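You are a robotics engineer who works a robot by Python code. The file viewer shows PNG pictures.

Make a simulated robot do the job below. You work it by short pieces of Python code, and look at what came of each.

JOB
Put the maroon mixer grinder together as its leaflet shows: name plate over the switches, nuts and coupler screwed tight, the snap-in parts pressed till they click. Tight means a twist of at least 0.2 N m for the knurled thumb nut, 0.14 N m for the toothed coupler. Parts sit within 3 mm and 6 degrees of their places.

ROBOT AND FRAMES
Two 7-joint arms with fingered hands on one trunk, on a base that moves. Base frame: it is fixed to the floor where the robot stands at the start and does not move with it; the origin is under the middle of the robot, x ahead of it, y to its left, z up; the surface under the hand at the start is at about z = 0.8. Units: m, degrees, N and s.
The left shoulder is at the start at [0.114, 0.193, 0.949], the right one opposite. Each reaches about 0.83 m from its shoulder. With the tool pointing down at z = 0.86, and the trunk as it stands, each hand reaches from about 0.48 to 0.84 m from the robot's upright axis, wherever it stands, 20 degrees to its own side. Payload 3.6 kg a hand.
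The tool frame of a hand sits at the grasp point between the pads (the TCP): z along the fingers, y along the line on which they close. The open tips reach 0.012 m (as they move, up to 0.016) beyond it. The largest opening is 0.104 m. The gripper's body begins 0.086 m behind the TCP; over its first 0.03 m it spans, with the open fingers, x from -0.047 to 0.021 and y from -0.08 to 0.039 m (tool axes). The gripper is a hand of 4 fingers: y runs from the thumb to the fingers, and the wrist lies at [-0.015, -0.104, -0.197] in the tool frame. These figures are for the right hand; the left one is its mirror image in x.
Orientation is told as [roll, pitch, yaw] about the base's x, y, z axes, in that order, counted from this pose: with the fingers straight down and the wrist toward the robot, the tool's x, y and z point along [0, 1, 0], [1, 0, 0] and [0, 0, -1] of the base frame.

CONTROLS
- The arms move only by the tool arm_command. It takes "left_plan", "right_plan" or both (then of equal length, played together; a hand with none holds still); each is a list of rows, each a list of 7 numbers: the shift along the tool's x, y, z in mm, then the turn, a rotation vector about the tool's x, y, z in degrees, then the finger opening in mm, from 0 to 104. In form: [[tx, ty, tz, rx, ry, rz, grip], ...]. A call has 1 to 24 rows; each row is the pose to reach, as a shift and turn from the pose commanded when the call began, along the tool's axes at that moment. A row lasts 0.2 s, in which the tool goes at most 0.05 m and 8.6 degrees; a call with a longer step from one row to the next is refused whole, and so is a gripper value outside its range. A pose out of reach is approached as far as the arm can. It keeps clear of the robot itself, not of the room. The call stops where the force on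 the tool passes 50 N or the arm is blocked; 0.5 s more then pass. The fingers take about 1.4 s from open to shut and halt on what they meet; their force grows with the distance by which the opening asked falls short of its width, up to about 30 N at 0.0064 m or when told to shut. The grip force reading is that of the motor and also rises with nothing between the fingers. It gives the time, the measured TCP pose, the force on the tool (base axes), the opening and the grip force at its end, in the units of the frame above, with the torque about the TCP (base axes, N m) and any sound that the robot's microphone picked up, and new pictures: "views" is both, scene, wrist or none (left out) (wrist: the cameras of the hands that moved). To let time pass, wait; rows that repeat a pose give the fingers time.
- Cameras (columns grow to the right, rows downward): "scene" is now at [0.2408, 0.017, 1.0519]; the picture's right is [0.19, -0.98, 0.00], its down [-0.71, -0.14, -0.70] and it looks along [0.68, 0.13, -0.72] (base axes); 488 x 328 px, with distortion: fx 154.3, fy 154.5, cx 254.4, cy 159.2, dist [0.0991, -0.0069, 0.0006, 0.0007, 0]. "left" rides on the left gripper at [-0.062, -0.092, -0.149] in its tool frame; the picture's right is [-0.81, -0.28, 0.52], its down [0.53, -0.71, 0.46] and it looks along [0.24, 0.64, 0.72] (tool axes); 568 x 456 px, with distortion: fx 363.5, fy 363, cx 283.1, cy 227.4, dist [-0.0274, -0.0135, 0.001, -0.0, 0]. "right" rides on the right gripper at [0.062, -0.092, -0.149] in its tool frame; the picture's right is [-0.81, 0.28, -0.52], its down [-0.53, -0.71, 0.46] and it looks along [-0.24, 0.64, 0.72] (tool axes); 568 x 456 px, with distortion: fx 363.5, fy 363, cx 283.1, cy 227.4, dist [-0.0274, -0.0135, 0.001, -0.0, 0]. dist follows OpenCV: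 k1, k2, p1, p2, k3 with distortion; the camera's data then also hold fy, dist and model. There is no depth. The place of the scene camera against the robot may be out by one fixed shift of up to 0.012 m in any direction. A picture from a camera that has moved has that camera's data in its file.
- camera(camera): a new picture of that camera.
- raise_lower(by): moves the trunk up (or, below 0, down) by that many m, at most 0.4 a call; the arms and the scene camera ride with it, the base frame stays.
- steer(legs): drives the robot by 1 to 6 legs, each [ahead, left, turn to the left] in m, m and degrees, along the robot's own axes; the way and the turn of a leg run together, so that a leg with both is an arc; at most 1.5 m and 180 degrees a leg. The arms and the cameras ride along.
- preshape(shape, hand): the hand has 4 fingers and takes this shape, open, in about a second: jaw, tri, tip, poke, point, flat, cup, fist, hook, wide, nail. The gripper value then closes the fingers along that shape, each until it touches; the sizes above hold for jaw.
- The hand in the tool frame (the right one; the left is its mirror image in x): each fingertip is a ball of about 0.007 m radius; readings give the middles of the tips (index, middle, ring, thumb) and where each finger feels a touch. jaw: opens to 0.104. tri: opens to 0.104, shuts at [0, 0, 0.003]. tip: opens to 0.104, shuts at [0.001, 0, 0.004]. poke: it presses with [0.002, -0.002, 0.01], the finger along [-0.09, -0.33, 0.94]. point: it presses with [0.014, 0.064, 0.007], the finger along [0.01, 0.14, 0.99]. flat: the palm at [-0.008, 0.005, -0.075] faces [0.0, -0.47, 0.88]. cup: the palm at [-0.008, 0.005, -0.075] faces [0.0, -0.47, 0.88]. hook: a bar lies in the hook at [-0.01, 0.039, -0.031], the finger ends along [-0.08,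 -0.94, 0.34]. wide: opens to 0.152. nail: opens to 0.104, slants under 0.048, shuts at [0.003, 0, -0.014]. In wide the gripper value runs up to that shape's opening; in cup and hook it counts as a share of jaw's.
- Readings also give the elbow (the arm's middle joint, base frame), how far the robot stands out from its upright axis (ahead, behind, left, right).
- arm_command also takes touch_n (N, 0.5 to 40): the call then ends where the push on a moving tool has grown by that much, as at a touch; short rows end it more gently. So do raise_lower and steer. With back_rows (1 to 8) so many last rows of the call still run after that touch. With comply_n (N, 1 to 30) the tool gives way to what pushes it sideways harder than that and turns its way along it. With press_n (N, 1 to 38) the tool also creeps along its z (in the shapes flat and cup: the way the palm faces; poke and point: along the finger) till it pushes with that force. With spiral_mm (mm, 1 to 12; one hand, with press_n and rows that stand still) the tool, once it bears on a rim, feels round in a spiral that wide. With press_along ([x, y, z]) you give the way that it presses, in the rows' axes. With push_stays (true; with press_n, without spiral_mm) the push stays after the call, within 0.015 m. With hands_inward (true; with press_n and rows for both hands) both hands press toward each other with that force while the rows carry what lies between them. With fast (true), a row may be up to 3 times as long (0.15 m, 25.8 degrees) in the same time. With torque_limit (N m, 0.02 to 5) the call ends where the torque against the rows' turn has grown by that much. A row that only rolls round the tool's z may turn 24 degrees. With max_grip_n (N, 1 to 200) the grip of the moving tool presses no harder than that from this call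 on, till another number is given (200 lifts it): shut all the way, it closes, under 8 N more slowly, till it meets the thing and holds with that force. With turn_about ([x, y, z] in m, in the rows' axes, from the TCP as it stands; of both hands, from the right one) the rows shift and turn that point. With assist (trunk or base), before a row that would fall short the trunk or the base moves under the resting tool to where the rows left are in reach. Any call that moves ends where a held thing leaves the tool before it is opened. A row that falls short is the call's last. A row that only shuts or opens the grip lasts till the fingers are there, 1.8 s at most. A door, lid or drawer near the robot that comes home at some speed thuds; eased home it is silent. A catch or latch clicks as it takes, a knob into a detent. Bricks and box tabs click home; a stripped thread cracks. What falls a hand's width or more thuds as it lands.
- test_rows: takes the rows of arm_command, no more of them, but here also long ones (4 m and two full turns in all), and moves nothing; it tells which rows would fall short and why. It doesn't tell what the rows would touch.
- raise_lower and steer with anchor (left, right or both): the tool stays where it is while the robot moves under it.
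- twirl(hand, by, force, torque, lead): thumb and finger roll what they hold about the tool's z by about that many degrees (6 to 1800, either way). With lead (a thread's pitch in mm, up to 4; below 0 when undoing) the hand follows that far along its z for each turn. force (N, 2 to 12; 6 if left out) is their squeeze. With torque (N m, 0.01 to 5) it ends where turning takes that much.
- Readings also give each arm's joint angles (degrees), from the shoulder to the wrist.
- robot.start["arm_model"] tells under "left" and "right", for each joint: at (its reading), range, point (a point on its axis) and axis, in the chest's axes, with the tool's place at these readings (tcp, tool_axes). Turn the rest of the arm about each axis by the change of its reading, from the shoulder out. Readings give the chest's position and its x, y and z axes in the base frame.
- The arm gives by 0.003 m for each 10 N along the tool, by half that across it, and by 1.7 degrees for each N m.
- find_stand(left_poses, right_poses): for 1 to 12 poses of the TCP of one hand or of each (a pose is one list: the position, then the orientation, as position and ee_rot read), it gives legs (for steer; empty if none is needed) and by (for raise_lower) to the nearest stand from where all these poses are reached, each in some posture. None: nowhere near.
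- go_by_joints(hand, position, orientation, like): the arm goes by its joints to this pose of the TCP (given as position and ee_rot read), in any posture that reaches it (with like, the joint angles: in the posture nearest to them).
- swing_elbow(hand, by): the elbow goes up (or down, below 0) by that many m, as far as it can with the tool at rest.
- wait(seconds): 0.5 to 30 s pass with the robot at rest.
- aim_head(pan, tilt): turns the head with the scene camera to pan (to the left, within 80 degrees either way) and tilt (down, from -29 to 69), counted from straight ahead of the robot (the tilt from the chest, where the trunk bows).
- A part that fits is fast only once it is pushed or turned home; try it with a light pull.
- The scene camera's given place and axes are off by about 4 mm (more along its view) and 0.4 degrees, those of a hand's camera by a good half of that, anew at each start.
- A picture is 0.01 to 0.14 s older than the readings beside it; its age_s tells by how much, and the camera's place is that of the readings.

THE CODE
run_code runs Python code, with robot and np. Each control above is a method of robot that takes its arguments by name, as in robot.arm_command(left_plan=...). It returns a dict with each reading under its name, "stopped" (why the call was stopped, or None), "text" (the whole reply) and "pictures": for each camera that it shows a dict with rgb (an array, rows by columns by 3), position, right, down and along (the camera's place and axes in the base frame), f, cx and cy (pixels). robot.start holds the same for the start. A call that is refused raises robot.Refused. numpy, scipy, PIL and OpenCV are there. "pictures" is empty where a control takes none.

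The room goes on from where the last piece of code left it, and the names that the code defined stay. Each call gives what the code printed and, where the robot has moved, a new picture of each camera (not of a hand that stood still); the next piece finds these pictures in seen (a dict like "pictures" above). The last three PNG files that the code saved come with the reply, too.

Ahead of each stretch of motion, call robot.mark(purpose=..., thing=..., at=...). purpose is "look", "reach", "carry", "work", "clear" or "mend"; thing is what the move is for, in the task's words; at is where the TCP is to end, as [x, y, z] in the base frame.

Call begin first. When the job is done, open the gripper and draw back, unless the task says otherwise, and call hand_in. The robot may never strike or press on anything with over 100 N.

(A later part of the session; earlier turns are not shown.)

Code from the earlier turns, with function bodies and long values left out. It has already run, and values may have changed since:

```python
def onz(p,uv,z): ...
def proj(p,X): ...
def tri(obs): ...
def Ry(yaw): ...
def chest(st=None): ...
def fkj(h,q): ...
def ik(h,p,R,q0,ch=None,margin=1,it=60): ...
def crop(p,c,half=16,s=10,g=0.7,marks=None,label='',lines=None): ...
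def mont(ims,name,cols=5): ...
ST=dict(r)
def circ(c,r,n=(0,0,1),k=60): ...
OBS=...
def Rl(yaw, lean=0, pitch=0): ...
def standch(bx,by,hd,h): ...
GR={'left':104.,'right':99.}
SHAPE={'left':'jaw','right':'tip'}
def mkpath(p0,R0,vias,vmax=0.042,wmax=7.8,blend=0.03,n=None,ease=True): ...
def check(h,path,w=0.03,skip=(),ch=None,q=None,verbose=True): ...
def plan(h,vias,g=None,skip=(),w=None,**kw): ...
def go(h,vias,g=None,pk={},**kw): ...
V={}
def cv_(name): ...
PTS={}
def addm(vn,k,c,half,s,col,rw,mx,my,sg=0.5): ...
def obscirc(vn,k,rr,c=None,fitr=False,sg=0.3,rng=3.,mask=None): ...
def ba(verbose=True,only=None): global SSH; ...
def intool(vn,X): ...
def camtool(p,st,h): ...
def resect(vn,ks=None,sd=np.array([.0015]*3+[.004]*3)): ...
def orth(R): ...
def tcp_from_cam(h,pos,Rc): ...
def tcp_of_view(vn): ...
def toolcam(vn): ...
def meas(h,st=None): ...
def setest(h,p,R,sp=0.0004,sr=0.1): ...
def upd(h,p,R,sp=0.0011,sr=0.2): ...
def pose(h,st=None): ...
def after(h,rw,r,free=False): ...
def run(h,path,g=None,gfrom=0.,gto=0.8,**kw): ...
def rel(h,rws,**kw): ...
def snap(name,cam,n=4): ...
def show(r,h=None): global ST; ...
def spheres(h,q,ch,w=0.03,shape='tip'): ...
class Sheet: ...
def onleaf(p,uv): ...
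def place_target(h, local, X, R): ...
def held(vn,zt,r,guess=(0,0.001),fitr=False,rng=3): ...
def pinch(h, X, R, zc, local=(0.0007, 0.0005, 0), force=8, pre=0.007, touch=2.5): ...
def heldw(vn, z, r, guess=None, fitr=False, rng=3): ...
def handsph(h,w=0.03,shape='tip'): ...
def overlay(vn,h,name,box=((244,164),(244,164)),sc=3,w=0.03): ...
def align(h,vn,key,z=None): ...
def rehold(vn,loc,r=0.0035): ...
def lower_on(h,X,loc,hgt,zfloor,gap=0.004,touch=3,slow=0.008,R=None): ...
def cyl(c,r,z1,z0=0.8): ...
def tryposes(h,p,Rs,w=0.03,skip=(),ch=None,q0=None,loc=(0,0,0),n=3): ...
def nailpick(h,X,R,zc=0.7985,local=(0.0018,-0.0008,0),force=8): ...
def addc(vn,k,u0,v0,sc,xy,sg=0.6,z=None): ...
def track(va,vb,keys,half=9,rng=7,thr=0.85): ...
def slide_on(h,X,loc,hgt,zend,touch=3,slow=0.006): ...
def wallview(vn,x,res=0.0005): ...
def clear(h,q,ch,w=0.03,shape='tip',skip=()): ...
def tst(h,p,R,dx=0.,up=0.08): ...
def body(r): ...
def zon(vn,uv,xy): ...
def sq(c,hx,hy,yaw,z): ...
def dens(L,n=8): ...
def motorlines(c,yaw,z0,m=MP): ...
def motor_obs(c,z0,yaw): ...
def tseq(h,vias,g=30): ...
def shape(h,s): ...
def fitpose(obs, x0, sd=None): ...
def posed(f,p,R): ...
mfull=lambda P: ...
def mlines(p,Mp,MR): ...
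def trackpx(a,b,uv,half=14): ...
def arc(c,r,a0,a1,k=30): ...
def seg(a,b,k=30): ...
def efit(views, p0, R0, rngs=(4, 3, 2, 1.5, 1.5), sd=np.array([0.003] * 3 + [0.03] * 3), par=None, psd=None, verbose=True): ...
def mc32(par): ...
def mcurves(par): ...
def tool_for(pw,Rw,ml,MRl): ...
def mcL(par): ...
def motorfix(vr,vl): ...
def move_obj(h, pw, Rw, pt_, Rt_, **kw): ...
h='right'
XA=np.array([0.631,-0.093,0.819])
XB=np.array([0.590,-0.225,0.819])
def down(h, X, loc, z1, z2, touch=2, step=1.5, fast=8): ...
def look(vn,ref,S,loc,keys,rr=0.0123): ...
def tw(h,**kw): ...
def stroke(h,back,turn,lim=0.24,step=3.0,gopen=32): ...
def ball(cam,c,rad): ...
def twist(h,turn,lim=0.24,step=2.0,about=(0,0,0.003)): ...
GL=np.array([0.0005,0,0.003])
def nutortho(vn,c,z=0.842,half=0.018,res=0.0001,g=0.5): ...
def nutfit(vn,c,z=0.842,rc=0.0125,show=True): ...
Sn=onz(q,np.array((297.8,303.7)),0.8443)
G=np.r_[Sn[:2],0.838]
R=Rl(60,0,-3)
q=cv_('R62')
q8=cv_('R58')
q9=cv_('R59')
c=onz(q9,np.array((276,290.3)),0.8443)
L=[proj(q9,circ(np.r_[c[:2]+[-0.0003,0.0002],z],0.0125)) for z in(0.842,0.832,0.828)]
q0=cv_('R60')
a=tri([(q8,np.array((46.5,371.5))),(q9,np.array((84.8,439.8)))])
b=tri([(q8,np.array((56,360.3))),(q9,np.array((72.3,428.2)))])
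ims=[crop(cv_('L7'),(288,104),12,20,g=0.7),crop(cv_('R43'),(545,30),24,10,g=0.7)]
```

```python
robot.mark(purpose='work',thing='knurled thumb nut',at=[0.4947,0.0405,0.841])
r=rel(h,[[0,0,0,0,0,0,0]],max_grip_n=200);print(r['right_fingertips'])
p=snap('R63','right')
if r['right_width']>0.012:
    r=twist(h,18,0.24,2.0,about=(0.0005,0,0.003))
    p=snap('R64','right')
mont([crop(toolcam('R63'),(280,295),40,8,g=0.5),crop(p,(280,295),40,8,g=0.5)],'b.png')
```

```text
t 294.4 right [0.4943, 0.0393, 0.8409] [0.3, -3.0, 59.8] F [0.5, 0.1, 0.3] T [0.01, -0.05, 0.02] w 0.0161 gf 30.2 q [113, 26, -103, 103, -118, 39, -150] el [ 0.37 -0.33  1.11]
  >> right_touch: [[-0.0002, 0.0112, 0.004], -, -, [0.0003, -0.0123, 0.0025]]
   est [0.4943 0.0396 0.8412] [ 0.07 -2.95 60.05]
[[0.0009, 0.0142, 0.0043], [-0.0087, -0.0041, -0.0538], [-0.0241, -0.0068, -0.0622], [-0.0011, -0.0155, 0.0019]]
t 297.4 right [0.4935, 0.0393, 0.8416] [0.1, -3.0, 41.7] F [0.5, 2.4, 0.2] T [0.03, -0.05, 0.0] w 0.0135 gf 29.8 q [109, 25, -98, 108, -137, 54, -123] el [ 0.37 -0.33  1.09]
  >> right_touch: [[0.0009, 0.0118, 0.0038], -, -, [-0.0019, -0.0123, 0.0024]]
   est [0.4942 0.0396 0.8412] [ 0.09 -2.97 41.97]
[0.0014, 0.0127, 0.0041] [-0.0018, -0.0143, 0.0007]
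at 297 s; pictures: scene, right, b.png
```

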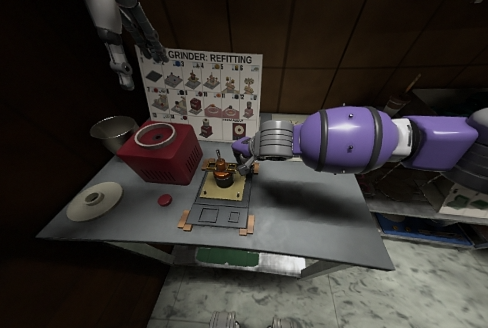

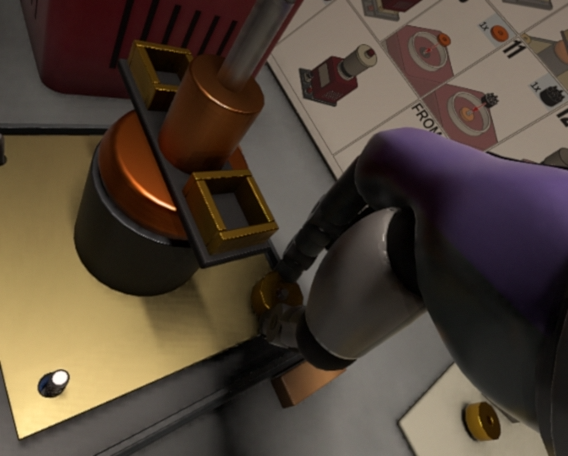

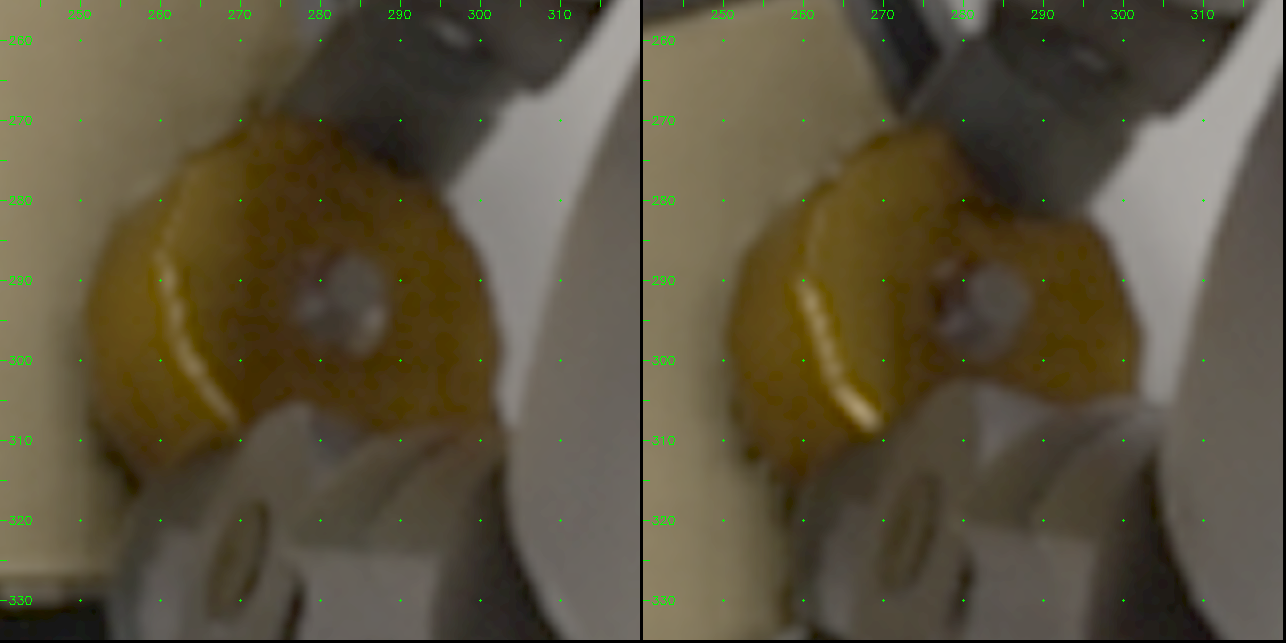

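```python
r=rel(h,[[0,0,0,0,0,0,30],[0,0,0,1.5,0,-4,30],[0,0,0,3,0,-8,30]],turn_about=[0.0005,0,0.003])
p=snap('R65','right')
r=tw(h,by=360,force=10)
p=snap('R66','right')
ims=[]
for vn in('R65','R66'):
    ims.append(crop(toolcam(vn),(280,295),40,8,g=0.5,marks=[proj(toolcam(vn),np.array([0.0005,0,-0.003]))]))
mont(ims,'b.png')
```

```text
t 299.4 right [0.4952, 0.0409, 0.8412] [-0.3, 0.0, 49.5] F [0.1, 0.0, 0.0] T [-0.03, -0.01, -0.03] w 0.0301 gf 0.1 q [112, 24, -101, 104, -126, 49, -135] el [ 0.37 -0.32  1.1 ]
   est [0.4943 0.0398 0.8412] [-0.15  0.03 49.86]
STOP: it turns too hard, or the strokes slip, at about 0.25 N m
t 307.3 right [0.4948, 0.0373, 0.8414] [-0.2, 0.0, 49.3] F [1.0, 0.0, -0.1] T [0.01, -0.04, -0.01] w 0.0244 gf 0.0 q [112, 24, -101, 105, -126, 49, -135] el [ 0.37 -0.32  1.11]
  >> fingers rolled: 65.0
  >> strokes: 2
  >> stopped: it turns too hard, or the strokes slip, at about 0.25 N m
[[-0.0001, 0.0183, 0.0042], [-0.008, -0.0019, -0.0509], [-0.0255, -0.0062, -0.059], [0.0006, -0.0199, 0.003]]
at 308 s; pictures: scene, right, b.png
```

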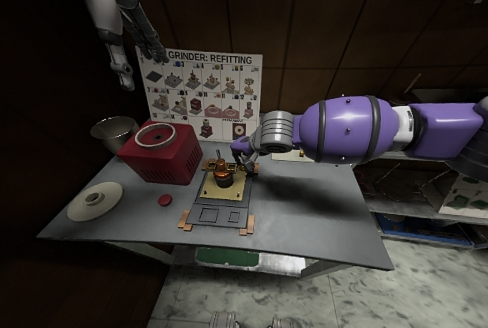

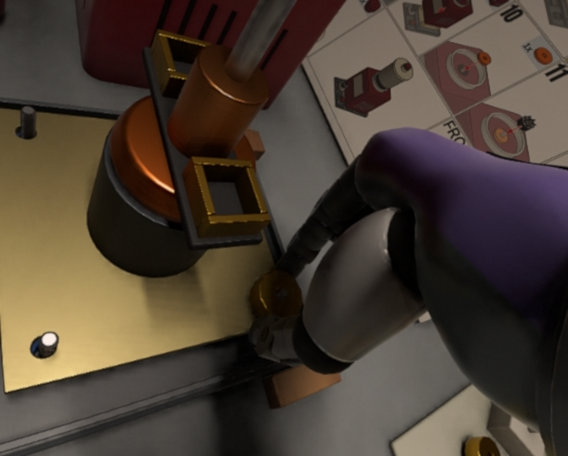

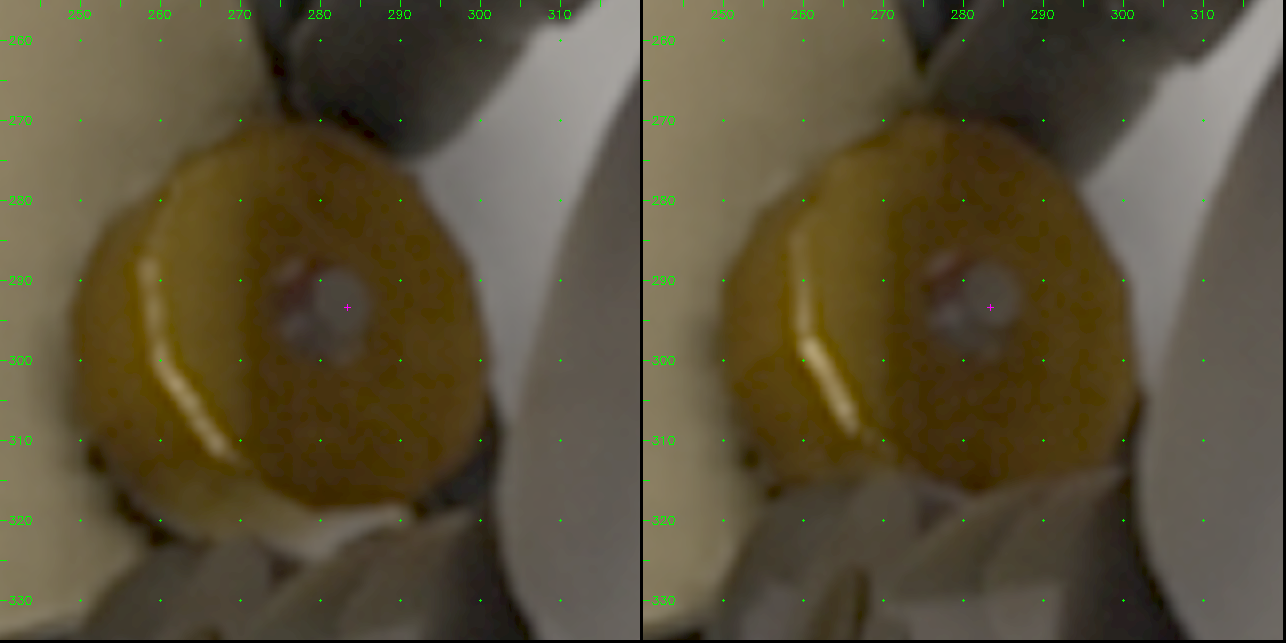

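```python
r=tw(h,by=90,force=12)
p=snap('R67','right')
ims=[]
for vn in('R66','R67'):
    ims.append(crop(toolcam(vn),(280,295),40,8,g=0.5,marks=[proj(toolcam(vn),np.array([0.0005,0,-0.003]))]))
mont(ims,'b.png')
for vn,uv in(('R63',(284.5,292)),('R64',(284,292.7)),('R65',(282.3,292.7)),('R66',(283.3,291.5))):
    c=onz(cv_(vn),np.array(uv,float),0.8443);b=nutfit(vn,c)
c=onz(cv_('R67'),np.array((283.3,291.5)),0.8443);b=nutfit('R67',c)
```

```text
STOP: it turns too hard, or the strokes slip, at about 0.56 N m
t 314.5 right [0.4951, 0.037, 0.8414] [-0.2, 0.0, 49.3] F [0.1, -0.7, -0.2] T [-0.01, -0.03, 0.02] w 0.021 gf 0.1 q [112, 24, -101, 104, -126, 49, -135] el [ 0.37 -0.32  1.11]
  >> right_touch: [-, -, -, [0.0005, -0.0119, 0.0031]]
  >> fingers rolled: 50.0
  >> strokes: 2
  >> stopped: it turns too hard, or the strokes slip, at about 0.56 N m
[[0.0003, 0.0172, 0.0046], [-0.0082, -0.0031, -0.0515], [-0.0255, -0.0062, -0.059], [0.0006, -0.0199, 0.003]]
R63 angle 18 [-0.11  0.76  0.25] [np.float64(1.195), np.float64(1.179), np.float64(1.195), np.float64(1.195), np.float64(1.22), np.float64(1.223), np.float64(1.229), np.float64(1.229), np.float64(1.218), np.float64(1.206)]
R64 angle 6 [0.28 0.37 0.21] [np.float64(1.236), np.float64(1.283), np.float64(1.29), np.float64(1.274), np.float64(1.245), np.float64(1.236), np.float64(1.233), np.float64(1.23), np.float64(1.214), np.float64(1.224)]
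R65 angle 6 [0.14 0.22 0.33] [np.float64(1.641), np.float64(1.665), np.float64(1.677), np.float64(1.671), np.float64(1.637), np.float64(1.602), np.float64(1.583), np.float64(1.581), np.float64(1.582), np.float64(1.612)]
R66 angle 27 [-0.11 -0.1   0.31] [np.float64(1.461), np.float64(1.427), np.float64(1.406), np.float64(1.402), np.float64(1.371), np.float64(1.378), np.float64(1.353), np.float64(1.423), np.float64(1.44), np.float64(1.467)]
R67 angle 21 [-0.11 -0.43  0.22] [np.float64(1.363), np.float64(1.333), np.float64(1.335), np.float64(1.323), np.float64(1.322), np.float64(1.334), np.float64(1.34), np.float64(1.418), np.float64(1.404), np.float64(1.371)]
at 315 s; pictures: scene, right, b.png
```

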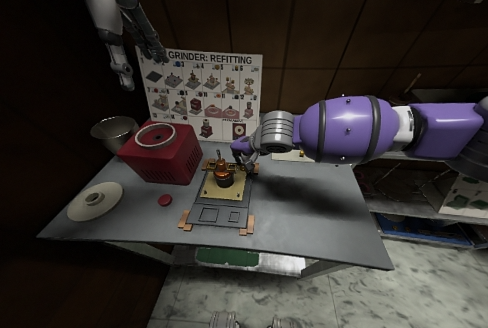

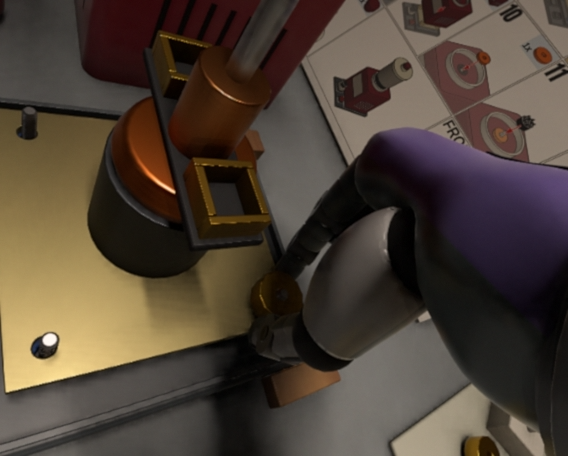

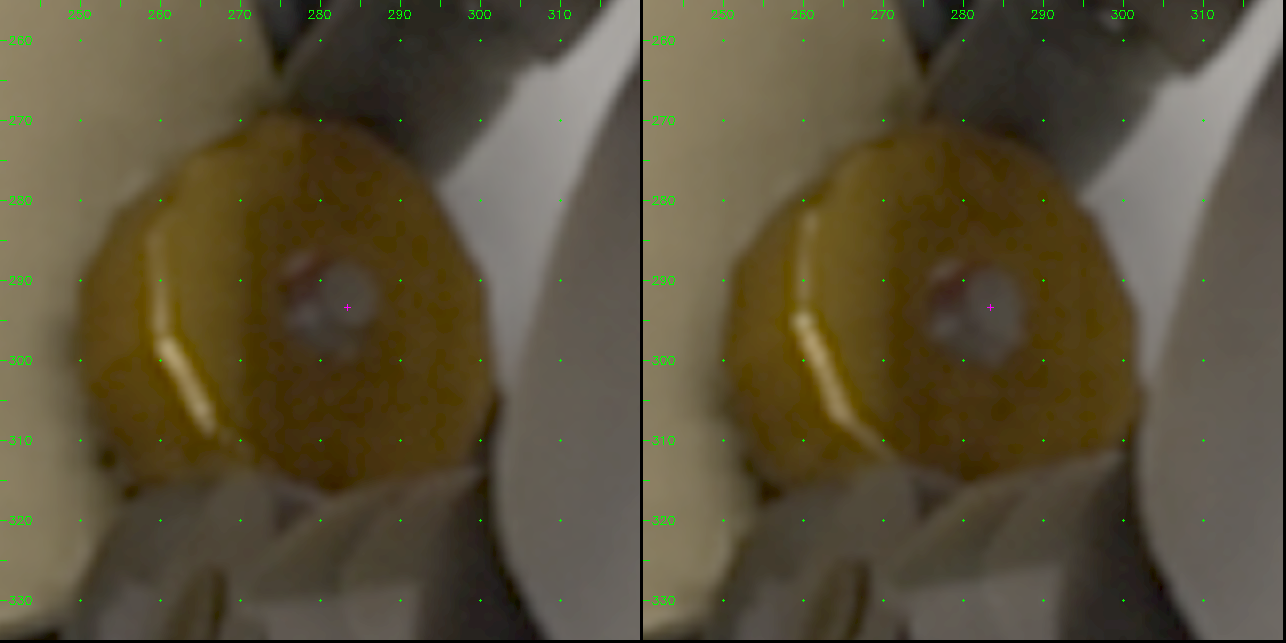

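```python
ST_={k:PTS['t'+k].copy() for k in('FL','NL','NR','FR')}
def scanstud(h,k,chs,yaws,w=0.03):
    for nm,ch in chs:
        out=[]
        for y in yaws:
            R=Ry(y);T=np.r_[ST_[k][:2],0.8412]
            q=np.array(ST[h+'_joint angles'],float);c,C=chest();P,Rt,_,_=fkj(h,q);c2_,C2=ch
            for pp,RR in mkpath(c2_+C2@P,C2@Rt,[(T,R)],vmax=0.08,wmax=20,ease=False): q,ep,er=ik(h,pp,RR,q,ch,margin=0)
            if ep>1 or er>1: continue
            a,rr=spheres(h,q,ch,w,'tip');d={kk:(OBS[kk](a)-rr) for kk in('motor','housing','leaflet','lwall','jar')}
            d['motor'][[0,4]]=1;m=min((v.min(),kk,int(v.argmin())) for kk,v in d.items())
            out.append('%d:%.0f%s%d'%(y,m[0]*1000,m[1][0],m[2]))
        print(h,k,nm,' '.join(out))
chs=[('now',chest()),('left.1',standch(0.005,0.07,0,0.2)),('left.2',standch(-0.03,0.17,0,0.2)),('ahead',standch(0.07,-0.03,0,0.2))]
for k in('NR','NL','FL'): scanstud('right',k,chs,range(-90,181,15))
chs=[('now',chest()),('right.1',standch(0.005,-0.13,0,0.2)),('ahead',standch(0.07,-0.03,0,0.2))]
for k in('NL','FL'): scanstud('left',k,chs,range(-120,121,15))
```

```text
right NR now -90:12m6 -75:20m6 -60:21m2 -45:14m2 -30:7m2 -15:3m2 0:4m2 15:3m1 30:-1m1 45:-2m1 60:-8m13 75:-9m13 105:-10m13
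right NR left.1 -90:12m6 -75:20m6 -60:21m2 -45:14m2 -30:8m2 -15:3m2 0:4m2 15:3m1 30:-1m1 45:-2m1 60:-8m13 75:-9m13
right NR left.2 -90:12m6 -75:20m6 -60:21m2 -45:14m2 -30:7m2 -15:3m2 0:4m2 15:3m1 30:-1m1 45:-2m1 60:-8m13
right NR ahead -90:12m6 -75:20m6 -60:21m2 -45:14m2 -30:8m2 -15:3m2 0:4m2 15:3m1 30:-1m1 45:-2m1 60:-8m13 75:-9m13 90:-11m13 105:-10m13 120:-2m13 135:6m15
right NL now -45:-2m1 -30:0m12 -15:-5m13 0:-11m13 15:-10m13 30:-9m13 45:-7m13 60:4m13 75:7m15 105:-13m8 120:-19m8 135:-15m8
right NL left.1 -90:10m1 -75:3m1 -60:-2m1 -45:-2m1 -30:0m12 -15:-5m13 0:-11m13 15:-10m13 30:-9m13 45:-7m13 60:4m13 75:7m15 105:-13m8
right NL left.2 -90:10m1 -75:3m1 -60:-2m1 -45:-2m1 -30:0m12 -15:-5m13 0:-11m13 15:-10m13 30:-9m13 45:-7m13 60:4m13 75:7m15
right NL ahead -30:0m12 -15:-5m13 0:-11m13 15:-10m13 30:-9m13 45:-7m13 60:4m13 75:7m15 90:-1m8 120:-19m8 135:-15m8
right FL now -45:6m15 -30:9m15 -15:5m6 0:-5m6 15:-13m8 30:-20m8 45:-15m8 60:-4m8
right FL left.1 -90:-11m13 -75:-10m13 -60:-3m13 -45:6m15 -30:9m15 -15:5m6 0:-5m6 15:-13m8 30:-20m8 45:-15m8 60:-4m8
right FL left.2 -90:-11m13 -75:-10m13 -60:-3m13 -45:6m15 -30:9m15 -15:5m6 0:-5m6 15:-13m8 30:-20m8 45:-15m8 60:-6m8
right FL ahead -45:6m15 -30:9m15 -15:5m6 0:-5m6 15:-13m8 30:-20m8 45:-15m8 60:-4m8 75:4m5 105:20m6 120:20m2
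left NL now -120:-2m13 -105:-10m13 -90:-11m13 -75:-9m13 -60:-9m13 -45:-2m1 -30:-2m1 -15:3m1 0:4m2 15:3m2 30:7m2 45:14m2 60:21m2 75:20m6
left NL right.1 -120:-2m13 -105:-10m13 -90:-11m13 -75:-9m13 -60:-9m13 -45:-2m1 -30:-2m1 -15:3m1 0:4m2 15:3m2 30:7m2 45:13m2 60:21m2 75:20m6 90:12m6
left NL ahead -120:-2m13 -105:-10m13 -90:-11m13 -75:-9m13 -60:-9m13 60:21m2
left FL now -120:-2m1 -105:3m1 -90:10m1 -75:10h9 -60:13h8 -45:17h8 -30:9m6 -15:-0m6 0:-9m6 15:-10m6 30:-10m6 45:-15m8 60:-20m8 75:-13m8 90:-1m8 105:7m15
left FL right.1 -120:-2m1 -105:3m1 -90:10m1 -75:10h9 -60:13h8 -45:17h8 -30:9m6 -15:-0m6 0:-9m6 15:-10m6 30:-10m6 45:-15m8 60:-20m8 75:-13m8 90:-1m8 105:7m15 120:4m13
left FL ahead -120:-2m1 -105:3m1 -90:10m1 -75:10h9 -60:13h8 -45:17h8 -30:9m6 -15:-0m6 0:-9m6 15:-10m6 30:-10m6 45:-15m8 60:-20m8 75:-13m8 90:-1m8
at 315 s; pictures: none, as the robot has not moved
```

```python
OBS['nFR']=cyl(ST_['FR'][:2],0.0125,0.8443,0.828)
for bx,hh in((0.005,0.2),(0.035,0.2),(0.055,0.2),(0.075,0.2),(0.005,0.12)):
    print('base x',bx,'h',hh);tryposes('right',[0.8086,-0.2555,0.8185],[-20,-35,-50,-65],w=0.038,skip=('nD',),ch=standch(bx,-0.031,0,hh))
print(robot.find_stand(right_poses=[[0.8086,-0.2555,0.8185,0,0,-40],[0.8086,-0.2555,0.87,0,0,-40],[0.397,0.04,0.841,0,0,-60],[0.397,0.04,0.89,0,0,-60]])['text'])
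for bx in(0.005,0.055):
    for X,nm in((XA,'nA'),(XB,'nB')):
        print('left',nm,bx);tryposes('left',np.r_[X[:2],0.8185],[-75,-60,-45,-30,-15,0],w=0.038,skip=(nm,),ch=standch(bx,-0.031,0,0.2))
```

```text
base x 0.005 h 0.2
-20 err 55 1 [(0.003, 'red', 12), (0.01, 'coup', 5), (0.015, 'table', 1)] [ 105.    3. -103.    3.  -96.   40. -148.]
-35 err 57 1 [(0.002, 'red', 1), (0.006, 'coup', 5), (0.022, 'table', 1)] [ 105.    0. -102.    2. -109.   47. -127.]
-50 err 65 3 [(0.006, 'coup', 5), (0.015, 'red', 1), (0.03, 'table', 1)] [ 108.    6. -101.   19. -122.   59. -101.]
-65 err 79 4 [(0.014, 'coup', 5), (0.037, 'red', 1), (0.038, 'side', 13)] [ 107.   -3.  -99.    2. -123.   63.  -96.]
base x 0.035 h 0.2
-20 err 18 0 [(0.012, 'coup', 5), (0.013, 'red', 0), (0.028, 'table', 1)] [ 109.   11. -107.   21. -102.   43. -136.]
-35 err 25 1 [(0.001, 'red', 0), (0.006, 'coup', 5), (0.029, 'table', 1)] [ 108.    8. -102.   19. -115.   51. -118.]
-50 err 38 2 [(-0.003, 'red', 0), (0.003, 'coup', 5), (0.033, 'table', 1)] [ 107.    5.  -98.   17. -124.   61. -103.]
-65 err 53 3 [(0.006, 'coup', 4), (0.012, 'red', 0), (0.04, 'table', 1)] [ 107.   -4.  -93.    2. -128.   65.  -96.]
base x 0.055 h 0.2
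-20 err 0 0 [(0.021, 'wall', 1), (0.025, 'coup', 5), (0.025, 'red', 0)] [ 108.   14.  -93.   26. -116.   47. -134.]
-35 err 3 0 [(0.017, 'red', 0), (0.023, 'coup', 5), (0.025, 'wall', 2)] [ 107.    3.  -92.    8. -120.   51. -125.]
-50 err 19 1 [(-0.002, 'red', 0), (0.013, 'coup', 5), (0.034, 'table', 1)] [ 107.   -2.  -94.    2. -123.   57. -111.]
-65 err 37 2 [(-0.003, 'red', 0), (0.01, 'coup', 5), (0.038, 'table', 1)] [ 107.    3.  -93.   17. -130.   71.  -90.]
base x 0.075 h 0.2
-20 err 0 0 [(0.021, 'wall', 1), (0.025, 'coup', 5), (0.025, 'red', 0)] [ 108.   22.  -95.   44. -122.   51. -123.]
-35 err 0 0 [(0.019, 'red', 0), (0.022, 'wall', 2), (0.025, 'coup', 5)] [ 108.   16.  -93.   37. -128.   59. -109.]
-50 err 0 0 [(0.012, 'red', 0), (0.025, 'wall', 2), (0.029, 'coup', 5)] [ 107.    2.  -90.   11. -128.   62. -107.]
-65 err 17 1 [(-0.006, 'red', 0), (0.019, 'coup', 5), (0.037, 'fan', 5)] [ 108.    6.  -94.   23. -129.   73.  -87.]
base x 0.005 h 0.12
-20 err 13 0 [(0.013, 'coup', 5), (0.016, 'red', 0), (0.03, 'table', 1)] [ 121.   12. -102.   23. -102.   50. -139.]
-35 err 21 1 [(0.004, 'red', 0), (0.007, 'coup', 5), (0.029, 'table', 1)] [ 120.    9.  -99.   21. -114.   58. -122.]
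-50 err 35 2 [(-0.004, 'red', 0), (0.002, 'coup', 5), (0.031, 'table', 1)] [ 119.    5.  -95.   17. -123.   67. -108.]
-65 err 51 3 [(0.003, 'coup', 5), (0.01, 'red', 0), (0.036, 'table', 1)] [ 119.   -2.  -93.    5. -126.   72. -100.]
legs: [[0.0, -0.075, 0.0], [0.0, 0.0, 60.0]]
by: -0.1
left nA 0.005
-75 err 0 0 [(0.002, 'sw', 13), (0.003, 'table', 12), (0.009, 'motor', 17)] [ 98.   4. -67.  42.  87. -60. -48.]
-60 err 0 0 [(-0.006, 'sw', 13), (0.003, 'table', 12), (0.004, 'motor', 17)] [ 97.   9. -71.  56.  75. -53. -21.]
-45 err 0 0 [(-0.013, 'sw', 13), (-0.0, 'motor', 18), (0.003, 'table', 12)] [ 96.  11. -74.  64.  61. -52.   6.]
-30 err 0 0 [(-0.008, 'sw', 13), (-0.002, 'motor', 18), (0.003, 'table', 12)] [ 96.  11. -76.  69.  47. -56.  31.]
-15 err 0 0 [(-0.005, 'sw', 12), (-0.0, 'motor', 17), (0.003, 'table', 12)] [ 97.   9. -78.  70.  38. -63.  51.]
0 err 0 0 [(-0.002, 'sw', 12), (0.003, 'table', 12), (0.006, 'motor', 17)] [ 97.   5. -80.  68.  33. -72.  67.]
left nB 0.005
-75 err 0 0 [(0.003, 'table', 12), (0.005, 'knob', 13), (0.01, 'b1', 5)] [ 99. -14. -71.  32.  82. -54. -40.]
-60 err 0 0 [(0.003, 'table', 12), (0.01, 'knob', 12), (0.016, 'b2', 1)] [ 98.  -9. -76.  47.  68. -50.  -9.]
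-45 err 0 0 [(0.003, 'table', 12), (0.012, 'knob', 0), (0.021, 'b2', 1)] [ 98.  -7. -79.  54.  53. -52.  19.]
-30 err 0 0 [(0.003, 'table', 12), (0.014, 'knob', 0), (0.015, 'wa', 13)] [ 98.  -9. -82.  56.  42. -57.  41.]
-15 err 0 0 [(0.003, 'table', 12), (0.009, 'wa', 13), (0.019, 'knob', 0)] [ 98. -12. -84.  55.  35. -65.  59.]
0 err 0 0 [(0.003, 'table', 12), (0.007, 'wa', 13), (0.021, 'b1', 13)] [ 99. -17. -85.  48.  32. -72.  73.]
left nA 0.055
-75 err 0 0 [(0.002, 'sw', 13), (0.003, 'table', 12), (0.02, 'motor', 17)] [ 94.  14. -71.  66.  81. -58. -32.]
-60 err 0 0 [(-0.006, 'sw', 13), (0.003, 'table', 12), (0.016, 'motor', 17)] [ 94.  17. -74.  75.  68. -54.  -7.]
-45 err 0 0 [(-0.013, 'sw', 13), (0.003, 'table', 12), (0.006, 'motor', 18)] [ 94.  17. -76.  81.  54. -55.  18.]
-30 err 0 0 [(-0.008, 'sw', 13), (-0.001, 'motor', 18), (0.003, 'table', 12)] [ 94.  16. -78.  84.  42. -61.  41.]
-15 err 0 0 [(-0.005, 'motor', 17), (-0.005, 'sw', 12), (0.003, 'table', 12)] [ 95.  14. -80.  85.  34. -70.  59.]
0 err 0 0 [(-0.004, 'motor', 17), (-0.002, 'sw', 12), (0.003, 'table', 12)] [ 96.  10. -82.  83.  30. -79.  75.]
left nB 0.055
-75 err 0 0 [(0.003, 'table', 12), (0.005, 'knob', 13), (0.01, 'b1', 5)] [ 96.  -3. -77.  59.  74. -54. -19.]
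-60 err 0 0 [(0.003, 'table', 12), (0.01, 'knob', 12), (0.013, 'motor', 16)] [ 96.  -1. -80.  67.  59. -53.   8.]
-45 err 0 0 [(0.003, 'table', 12), (0.012, 'knob', 0), (0.014, 'motor', 16)] [ 96.  -2. -82.  71.  46. -57.  32.]
-30 err 0 0 [(0.003, 'table', 12), (0.014, 'knob', 0), (0.015, 'wa', 13)] [ 96.  -4. -84.  72.  37. -64.  52.]
-15 err 0 0 [(0.003, 'table', 12), (0.009, 'wa', 13), (0.019, 'knob', 0)] [ 97.  -8. -86.  71.  32. -73.  68.]
0 err 0 0 [(0.003, 'table', 12), (0.007, 'wa', 13), (0.021, 'b1', 13)] [ 98. -13. -88.  65.  31. -81.  82.]
at 315 s; pictures: scene
```

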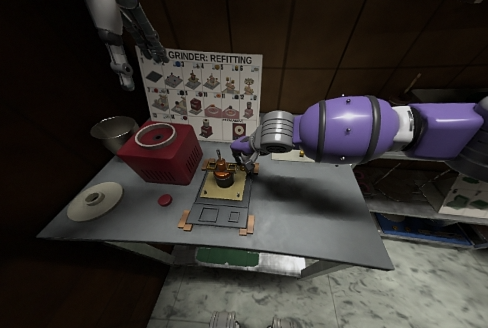

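```python
for vn in V:
    if V[vn]['cam']=='scene': print(vn,np.round(V[vn]['position'],3),np.round(V[vn]['along'],2))
SHAPE['left']='tip'
for bx,by,hd in((0.06,-0.13,0),(0.05,-0.17,0),(0.03,-0.2,0)):
    ch=standch(bx,by,hd,0.2);print('=== stand',bx,by,hd)
    tryposes('right',[0.8086,-0.2555,0.8185],[0,-20,-35],w=0.038,skip=('nD',),ch=ch)
    scanstud('right','NR',[('',ch)],range(-90,-29,15));scanstud('left','NL',[('',ch)],range(30,91,15));scanstud('left','FL',[('',ch)],range(-75,-29,15))
    for X,nm,ys in((XA,'nA',[-75,-60,-30,0]),(XB,'nB',[-60,-30,0])):
        print('left',nm);tryposes('left',np.r_[X[:2],0.8185],ys,w=0.038,skip=(nm,),ch=ch)
SHAPE['left']='jaw'
```

```text
S0 [0.241 0.017 1.052] [ 0.68  0.13 -0.72]
S1 [0.248 0.044 1.093] [ 0.84  0.39 -0.38]
S2 [ 0.237 -0.04   1.058] [ 0.67 -0.32 -0.67]
S3 [ 0.214 -0.     1.022] [ 0.36 -0.   -0.93]
S4 [ 0.227 -0.074  1.125] [ 0.7  -0.7  -0.09]
S5 [0.208 0.008 1.152] [ 0.64  0.06 -0.77]
S6 [0.207 0.008 1.153] [ 0.64  0.06 -0.77]
S7 [0.208 0.008 1.153] [ 0.64  0.06 -0.77]
S8 [0.207 0.008 1.153] [ 0.64  0.06 -0.77]
S9 [0.207 0.008 1.153] [ 0.64  0.06 -0.77]
S10 [ 0.288 -0.022  1.153] [ 0.64  0.06 -0.77]
S11 [ 0.288 -0.022  1.153] [ 0.64  0.06 -0.77]
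S12 [ 0.188 -0.022  1.248] [ 0.64  0.06 -0.77]
S13 [ 0.188 -0.022  1.25 ] [ 0.64  0.06 -0.77]
S14 [ 0.188 -0.022  1.25 ] [ 0.64  0.06 -0.77]
S15 [ 0.187 -0.022  1.251] [ 0.64  0.06 -0.77]
S16 [ 0.188 -0.023  1.249] [ 0.64  0.06 -0.77]
S17 [ 0.187 -0.022  1.249] [ 0.64  0.06 -0.77]
=== stand 0.06 -0.13 0
0 err 0 0 [(0.02, 'wall', 1), (0.023, 'red', 4), (0.031, 'coup', 5)] [ 108.   10.  -95.   31. -110.   43. -148.]
-20 err 0 0 [(0.021, 'wall', 1), (0.025, 'coup', 5), (0.025, 'red', 0)] [ 107.    3.  -93.   24. -123.   52. -125.]
-35 err 10 0 [(0.01, 'red', 0), (0.018, 'coup', 5), (0.032, 'wall', 2)] [ 107.   -9.  -96.    4. -121.   54. -117.]
right NR  -30:7m2
left NL  75:20m6 90:12m6
left FL  -75:10h9 -60:13h8 -45:17h8 -30:9m6
left nA
-75 err 0 0 [(0.006, 'motor', 18), (0.027, 'sw', 13), (0.035, 'table', 1)] [ 92.  28. -68.  75.  86. -60. -39.]
-60 err 0 0 [(0.004, 'motor', 18), (0.022, 'sw', 0), (0.035, 'table', 1)] [ 91.  31. -70.  84.  74. -55. -15.]
-30 err 0 0 [(-0.006, 'motor', 19), (0.008, 'sw', 0), (0.035, 'table', 1)] [ 91.  32. -74.  95.  46. -59.  34.]
0 err 0 0 [(-0.007, 'motor', 18), (-0.002, 'sw', 0), (0.035, 'table', 1)] [ 92.  27. -78.  96.  31. -77.  71.]
left nB
-60 err 0 0 [(0.005, 'motor', 17), (0.012, 'knob', 0), (0.016, 'b2', 1)] [ 93.  16. -77.  85.  60. -55.   6.]
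-30 err 0 0 [(0.012, 'motor', 17), (0.014, 'knob', 0), (0.029, 'b2', 1)] [ 93.  14. -81.  92.  37. -67.  50.]
0 err 0 0 [(0.013, 'motor', 16), (0.025, 'knob', 0), (0.027, 'wa', 0)] [ 95.   7. -85.  89.  29. -85.  82.]
=== stand 0.05 -0.17 0
0 err 6 0 [(0.024, 'red', 4), (0.026, 'wall', 1), (0.028, 'coup', 5)] [ 107.   -6.  -95.    6. -100.   40. -161.]
-20 err 15 0 [(0.012, 'red', 0), (0.017, 'coup', 5), (0.032, 'table', 1)] [ 106.  -11.  -98.    2. -112.   47. -133.]
-35 err 27 1 [(-0.004, 'red', 0), (0.011, 'coup', 5), (0.033, 'table', 1)] [ 107.   -5.  -99.   20. -125.   60. -105.]
right NR  
left NL  60:21m2 75:20m6 90:12m6
left FL  -75:10h9 -60:13h8 -45:17h8 -30:9m6
left nA
-75 err 0 0 [(-0.001, 'motor', 18), (0.027, 'sw', 13), (0.035, 'table', 1)] [ 91.  31. -66.  73.  89. -62. -45.]
-60 err 0 0 [(-0.002, 'motor', 18), (0.022, 'sw', 0), (0.035, 'table', 1)] [ 90.  35. -68.  82.  79. -55. -22.]
-30 err 0 0 [(-0.005, 'motor', 19), (0.008, 'sw', 0), (0.035, 'table', 1)] [ 90.  37. -72.  94.  50. -57.  28.]
0 err 0 0 [(-0.002, 'motor', 18), (-0.002, 'sw', 0), (0.035, 'table', 1)] [ 91.  32. -76.  97.  32. -74.  66.]
left nB
-60 err 0 0 [(0.012, 'knob', 0), (0.012, 'motor', 17), (0.016, 'b2', 1)] [ 92.  22. -75.  86.  64. -55.   1.]
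-30 err 0 0 [(0.014, 'knob', 0), (0.02, 'motor', 17), (0.029, 'b2', 1)] [ 92.  20. -79.  95.  38. -65.  46.]
0 err 0 0 [(0.02, 'motor', 16), (0.025, 'knob', 0), (0.027, 'wa', 0)] [ 94.  13. -83.  93.  29. -84.  79.]
=== stand 0.03 -0.2 0
0 err 38 1 [(0.005, 'red', 12), (0.02, 'table', 1), (0.025, 'coup', 5)] [ 108.   -1. -107.   20.  -99.   40. -146.]
-20 err 42 1 [(-0.004, 'red', 0), (0.017, 'coup', 5), (0.026, 'table', 1)] [ 108.   -5. -104.   19. -115.   50. -119.]
-35 err 52 2 [(-0.003, 'red', 0), (0.016, 'coup', 5), (0.029, 'side', 13)] [ 106.  -14.  -98.    4. -123.   55. -111.]
right NR  
left NL  30:7m2 45:13m2 60:21m2 75:20m6 90:12m6
left FL  -75:10h9 -60:13h8 -45:17h8 -30:9m6
left nA
-75 err 0 0 [(-0.001, 'motor', 18), (0.027, 'sw', 13), (0.035, 'table', 1)] [ 92.  30. -64.  65.  92. -65. -53.]
-60 err 0 0 [(-0.003, 'motor', 18), (0.022, 'sw', 0), (0.035, 'table', 1)] [ 91.  35. -66.  75.  83. -57. -30.]
-30 err 0 0 [(-0.001, 'motor', 19), (0.008, 'sw', 0), (0.035, 'table', 1)] [ 90.  38. -70.  89.  55. -54.  21.]
0 err 0 0 [(-0.002, 'sw', 0), (0.009, 'motor', 18), (0.035, 'table', 1)] [ 91.  34. -74.  93.  35. -70.  61.]
left nB
-60 err 0 0 [(0.012, 'knob', 0), (0.016, 'b2', 1), (0.017, 'b1', 5)] [ 92.  24. -73.  83.  68. -54.  -6.]
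-30 err 0 0 [(0.014, 'knob', 0), (0.029, 'b2', 1), (0.035, 'b1', 4)] [ 92.  24. -77.  93.  41. -62.  41.]
0 err 0 0 [(0.025, 'knob', 0), (0.027, 'wa', 0), (0.03, 'b1', 13)] [ 94.  17. -81.  92.  30. -81.  75.]
at 315 s; pictures: none, as the robot has not moved
```

```python
tryposes('right',np.r_[XA[:2],0.8185],[-60,-45,-30,-15,0,30,45,60],w=0.038,skip=('nA',))
tryposes('right',np.r_[ST_['FL'][:2],0.8412],[-45,-40,-35,-30,-25,-20],w=0.03)
def motor_only(h,T,R,w=0.03):
    q=np.array(ST[h+'_joint angles'],float);c,C=chest();P,Rt,_,_=fkj(h,q)
    for pp,RR in mkpath(c+C@P,C@Rt,[(T,R)],vmax=0.08,wmax=20,ease=False): q,ep,er=ik(h,pp,RR,q,chest(),margin=0)
    a,rr=spheres(h,q,chest(),w,SHAPE[h]);return (OBS['motor'](a)-rr).round(3),(OBS['housing'](a)-rr).min().round(3)
for y in(-35,-28): print(motor_only('right',np.r_[ST_['FL'][:2],0.8412],Ry(y)))
```

```text
-60 err 0 0 [(0.022, 'sw', 0), (0.034, 'b1', 13), (0.035, 'table', 1)] [ 104.    6.  -89.   60. -137.   98.  -65.]
-45 err 0 0 [(0.015, 'sw', 0), (0.035, 'table', 1), (0.037, 'b1', 13)] [ 105.   12.  -91.   70. -138.   91.  -73.]
-30 err 0 0 [(0.008, 'sw', 0), (0.035, 'table', 1), (0.044, 'b1', 13)] [ 106.   18.  -93.   78. -139.   83.  -83.]
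-15 err 0 0 [(0.003, 'sw', 0), (0.035, 'table', 1), (0.052, 'wa', 13)] [ 107.   22.  -95.   83. -138.   73.  -93.]
0 err 0 0 [(-0.002, 'sw', 0), (0.035, 'table', 1), (0.053, 'b1', 15)] [ 108.   27.  -97.   85. -136.   62. -107.]
30 err 0 0 [(0.002, 'sw', 0), (0.035, 'table', 1), (0.038, 'b1', 5)] [ 111.   31. -102.   81. -116.   40. -146.]
45 err 2 1 [(0.01, 'sw', 0), (0.032, 'b1', 5), (0.035, 'table', 1)] [ 120.   28. -116.   77.  -90.   28. -172.]
60 err 60 17 [(0.012, 'sw', 0), (0.022, 'b1', 4), (0.022, 'wa', 4)] [ 127.   32. -125.   82.  -97.   21. -172.]
-45 err 0 0 [(0.003, 'motor', 4), (0.018, 'housing', 11), (0.048, 'nFR', 13)] [ 101.  -22.  -89.   59. -140.  109.  -58.]
-40 err 0 0 [(0.003, 'motor', 4), (0.019, 'housing', 11), (0.048, 'nFR', 13)] [ 101.  -20.  -90.   63. -140.  107.  -61.]
-35 err 0 0 [(0.003, 'motor', 4), (0.021, 'housing', 11), (0.048, 'nFR', 13)] [ 102.  -18.  -91.   67. -140.  106.  -64.]
-30 err 0 0 [(0.003, 'motor', 4), (0.025, 'housing', 11), (0.049, 'nFR', 13)] [ 102.  -16.  -92.   70. -140.  104.  -66.]
-25 err 0 0 [(0.003, 'motor', 4), (0.031, 'housing', 11), (0.05, 'nFR', 13)] [ 103.  -14.  -92.   73. -140.  102.  -69.]
-20 err 0 0 [(0.003, 'motor', 4), (0.034, 'housing', 11), (0.051, 'nFR', 13)] [ 103.  -12.  -93.   76. -141.   99.  -72.]
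(array([0.004, 0.038, 0.055, 0.026, 0.003, 0.025, 0.018, 0.014, 0.029, 0.039, 0.078, 0.121, 0.03 , 0.014, 0.022, 0.009, 0.175, 0.129, 0.072, 0.046,
       0.039, 0.054, 0.342, 0.284, 0.228, 0.102, 0.105]), np.float64(0.021))
(array([0.005, 0.039, 0.056, 0.031, 0.003, 0.022, 0.013, 0.014, 0.023, 0.032, 0.072, 0.117, 0.033, 0.019, 0.023, 0.009, 0.185, 0.137, 0.079, 0.05 ,
       0.039, 0.05 , 0.344, 0.288, 0.234, 0.096, 0.098]), np.float64(0.027))
at 315 s; pictures: none, as the robot has not moved
```

```python
robot.mark(purpose='clear',thing='knurled thumb nut',at=[0.50,0.03,0.875])
P_,R_=pose(h)
rel(h,[[0,0,0,0,0,0,34]])
robot.mark(purpose='reach',thing='knurled thumb nut',at=[0.631,-0.093,0.8188])
R=Ry(-55);Th=np.r_[XA[:2],0.849]-R@np.array([0.0007,0.0005,0])
path=plan(h,[(P_+[0,0,0.025],R_),([0.54,-0.005,0.885],Ry(30)),(Th+[-0.01,0.005,0.025],Ry(-45)),(Th,R)],g=38,blend=0.02)
r=run(h,path,g=38)
p=snap('R68','right');cA,lA=heldw('R68',0.819,0.0123,guess=XA)
mont([crop(p,proj(p,cA),40,8,lines=[proj(p,circ(cA,0.0123)),proj(p,circ(cA,0.0033))])],'a.png')
```

```text
t 315.3 right [0.4949, 0.0374, 0.8414] [-0.2, 0.0, 49.3] F [0.1, 0.1, 1.0] T [0.01, -0.03, -0.01] w 0.0332 gf 0.1 q [112, 24, -101, 105, -126, 49, -135] el [ 0.37 -0.32  1.11]
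   est [0.4951 0.0376 0.8411] [-0.21 -0.02 49.31]
check right 16 rows; unreach [] clear [(0.009, 'nFR', 'row0', 's0'), (0.021, 'motor', 'row0', 's0'), (0.022, 'nA', 'row15', 's0')] q [ 110.    9.  -94.   67. -131.   97.  -66.]
every row is in reach
t 319.0 right [0.6285, -0.0909, 0.8484] [-0.1, 0.0, -54.8] F [0.2, -0.1, -0.9] T [0.02, 0.0, -0.01] w 0.0366 gf 0.0 q [110, 9, -94, 67, -131, 97, -66] el [ 0.39 -0.24  1.09]
   est [ 0.6291 -0.0917  0.8486] [ -0.08  -0.   -54.83]
world [ 0.6304 -0.0933  0.819 ] in tool [ 0.29  2.19 29.72] r 12.30 e 0.28
at 319 s; pictures: scene, right, a.png
```

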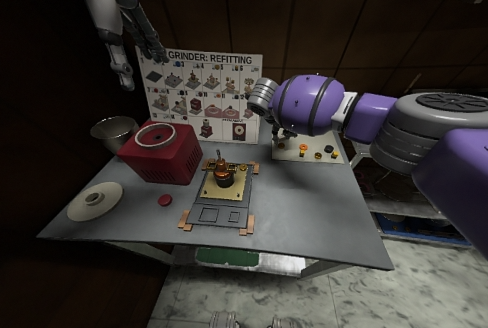

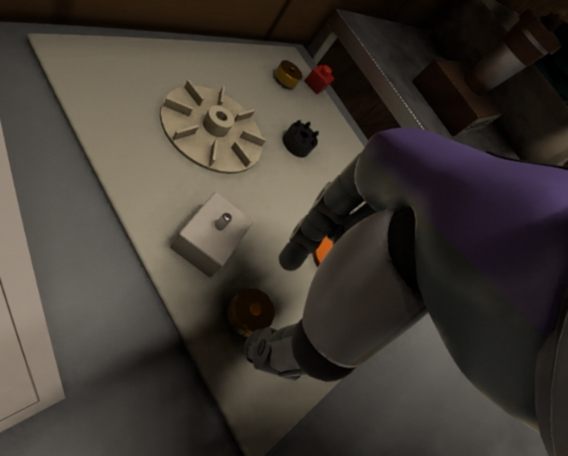

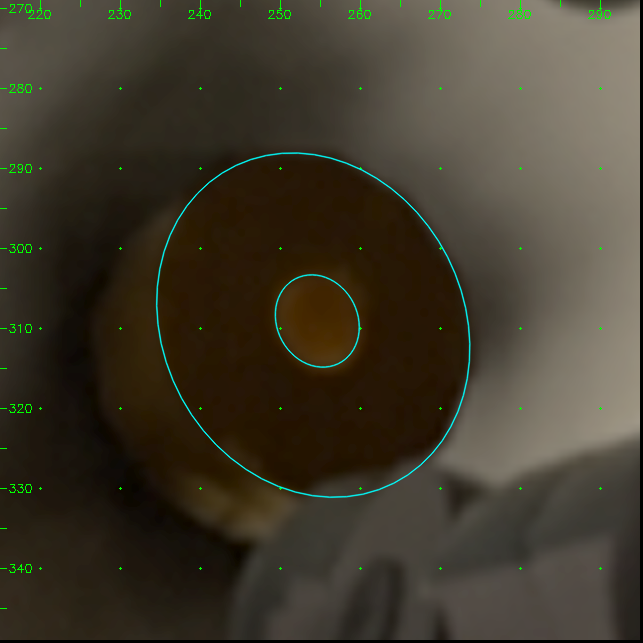

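```python
def nutpick(h,c,R,vn):
    sg=-1 if h=='left' else 1
    T=np.array(c,float)-R@np.array([0.0006*sg,0.0004,0]);T[2]=0.8186
    run(h,[(T+[0,0,z],R) for z in(0.024,0.013,0.006,0.002,0)],touch_n=3)
    r=rel(h,[[0,0,0,0,0,0,0]],max_grip_n=8);print(r[h+'_fingertips'])
    snap(vn,h);return heldw(vn,0.819,0.0123,guess=c)[1]
loc=nutpick(h,cA,Ry(-55),'R69')
OBS.pop('nA',None)
S=ST_['FL'];R=Ry(-30);Tn=np.r_[S[:2],0.872]-R@np.r_[loc[:2],0]
robot.mark(purpose='carry',thing='knurled thumb nut',at=[0.4953,0.1379,0.846])
path=plan(h,[(pose(h)[0]+[0,0,0.045],Ry(-55)),([0.58,0.07,0.895],Ry(-38)),(Tn+[0.02,0.004,0.012],R),(Tn,R)])
```

```text
t 320.6 right [0.6287, -0.093, 0.8187] [-0.1, 0.0, -55.1] F [0.6, 0.0, 0.0] T [-0.03, 0.04, -0.05] w 0.0366 gf 0.0 q [107, 8, -95, 64, -132, 94, -65] el [ 0.38 -0.24  1.08]
   est [ 0.6294 -0.0932  0.8186] [ -0.03   0.   -55.03]
t 322.1 right [0.6285, -0.0933, 0.8173] [-0.1, 0.0, -55.1] F [1.2, 0.7, 0.6] T [-0.01, -0.04, -0.01] w 0.0206 gf 7.9 q [107, 8, -95, 64, -132, 94, -65] el [ 0.38 -0.24  1.08]
  >> right_touch: [[-0.0002, 0.0116, 0.0041], -, -, [0.0005, -0.0114, 0.0032]]
   est [ 0.6292 -0.0933  0.8183] [ -0.05   0.   -55.05]
[[0.001, 0.0155, 0.0036], [-0.0092, -0.0036, -0.0526], [-0.0252, -0.007, -0.0599], [0.0003, -0.0179, 0.0032]]
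world [ 0.6305 -0.0927  0.819 ] in tool [ 1.04  0.41 -0.39] r 12.30 e 0.39
check right 10 rows; unreach [] clear [(0.013, 'motor', 'row9', 's5'), (0.022, 'sw', 'row0', 's0'), (0.036, 'housing', 'row8', 's6')] q [ 110.  -16.  -95.   73. -130.  103.  -63.]
every row is in reach
at 322 s; pictures: scene, right
```

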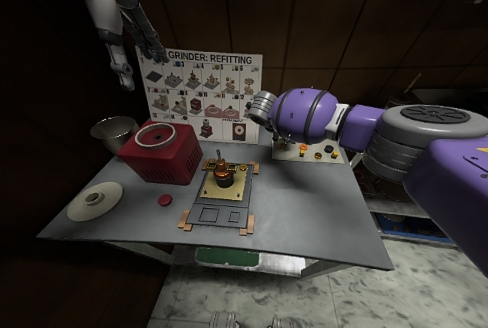

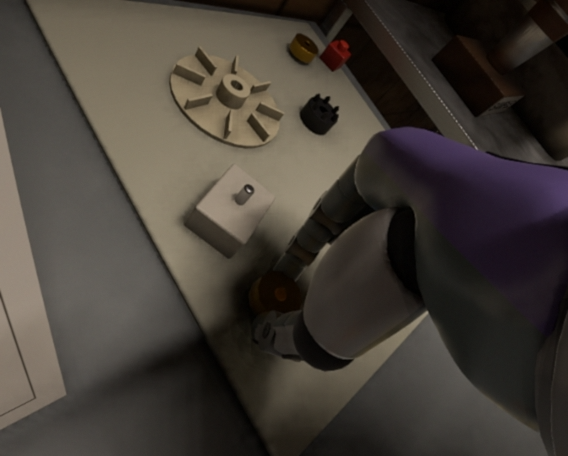

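```python
def armdist(h,path,w=0.03,opath=None):
    o='left' if h=='right' else 'right';qo=np.array(ST[o+'_joint angles'],float);q=np.array(ST[h+'_joint angles'],float);out=[]
    for i,(p_,R_) in enumerate(path):
        q,_,_=ik(h,p_,R_,q,chest(),margin=0)
        if opath is not None: qo,_,_=ik(o,*opath[i],qo,chest(),margin=0)
        B,rb=spheres(o,qo,chest(),GR[o]/1000,SHAPE[o]);A,ra=spheres(h,q,chest(),w,SHAPE[h])
        D=np.linalg.norm(A[:,None]-B[None],axis=2)-ra[:,None]-rb[None];out.append((round(D.min(),3),)+tuple(int(x) for x in np.unravel_index(D.argmin(),D.shape)))
    return out
print(armdist(h,path))
PL,RL=pose('left');print(PL)
lp=mkpath(PL,RL,[(PL+[0.04,0.02,0.09],RL)],n=len(path))
print(armdist(h,path,opath=lp));check('left',lp,0.104)
```

```text
[(np.float64(0.178), 10, 0), (np.float64(0.157), 10, 0), (np.float64(0.125), 10, 0), (np.float64(0.095), 10, 0), (np.float64(0.068), 10, 0), (np.float64(0.049), 10, 0), (np.float64(0.017), 10, 4), (np.float64(-0.004), 10, 4), (np.float64(-0.002), 25, 4), (np.float64(-0.004), 25, 4)]
[0.4864 0.1977 1.1251]
[(np.float64(0.182), 10, 0), (np.float64(0.166), 10, 0), (np.float64(0.142), 10, 0), (np.float64(0.121), 10, 0), (np.float64(0.102), 10, 4), (np.float64(0.078), 10, 4), (np.float64(0.07), 10, 4), (np.float64(0.065), 25, 4), (np.float64(0.076), 25, 4), (np.float64(0.088), 25, 4)]
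check left 10 rows; unreach [] clear [(0.064, 'lwall', 'row0', 's15'), (0.171, 'housing', 'row0', 's12'), (0.183, 'motor', 'row0', 's4')] q [ 130.   50.  -52.   97.   75. -108.   39.]
at 322 s; pictures: none, as the robot has not moved
```

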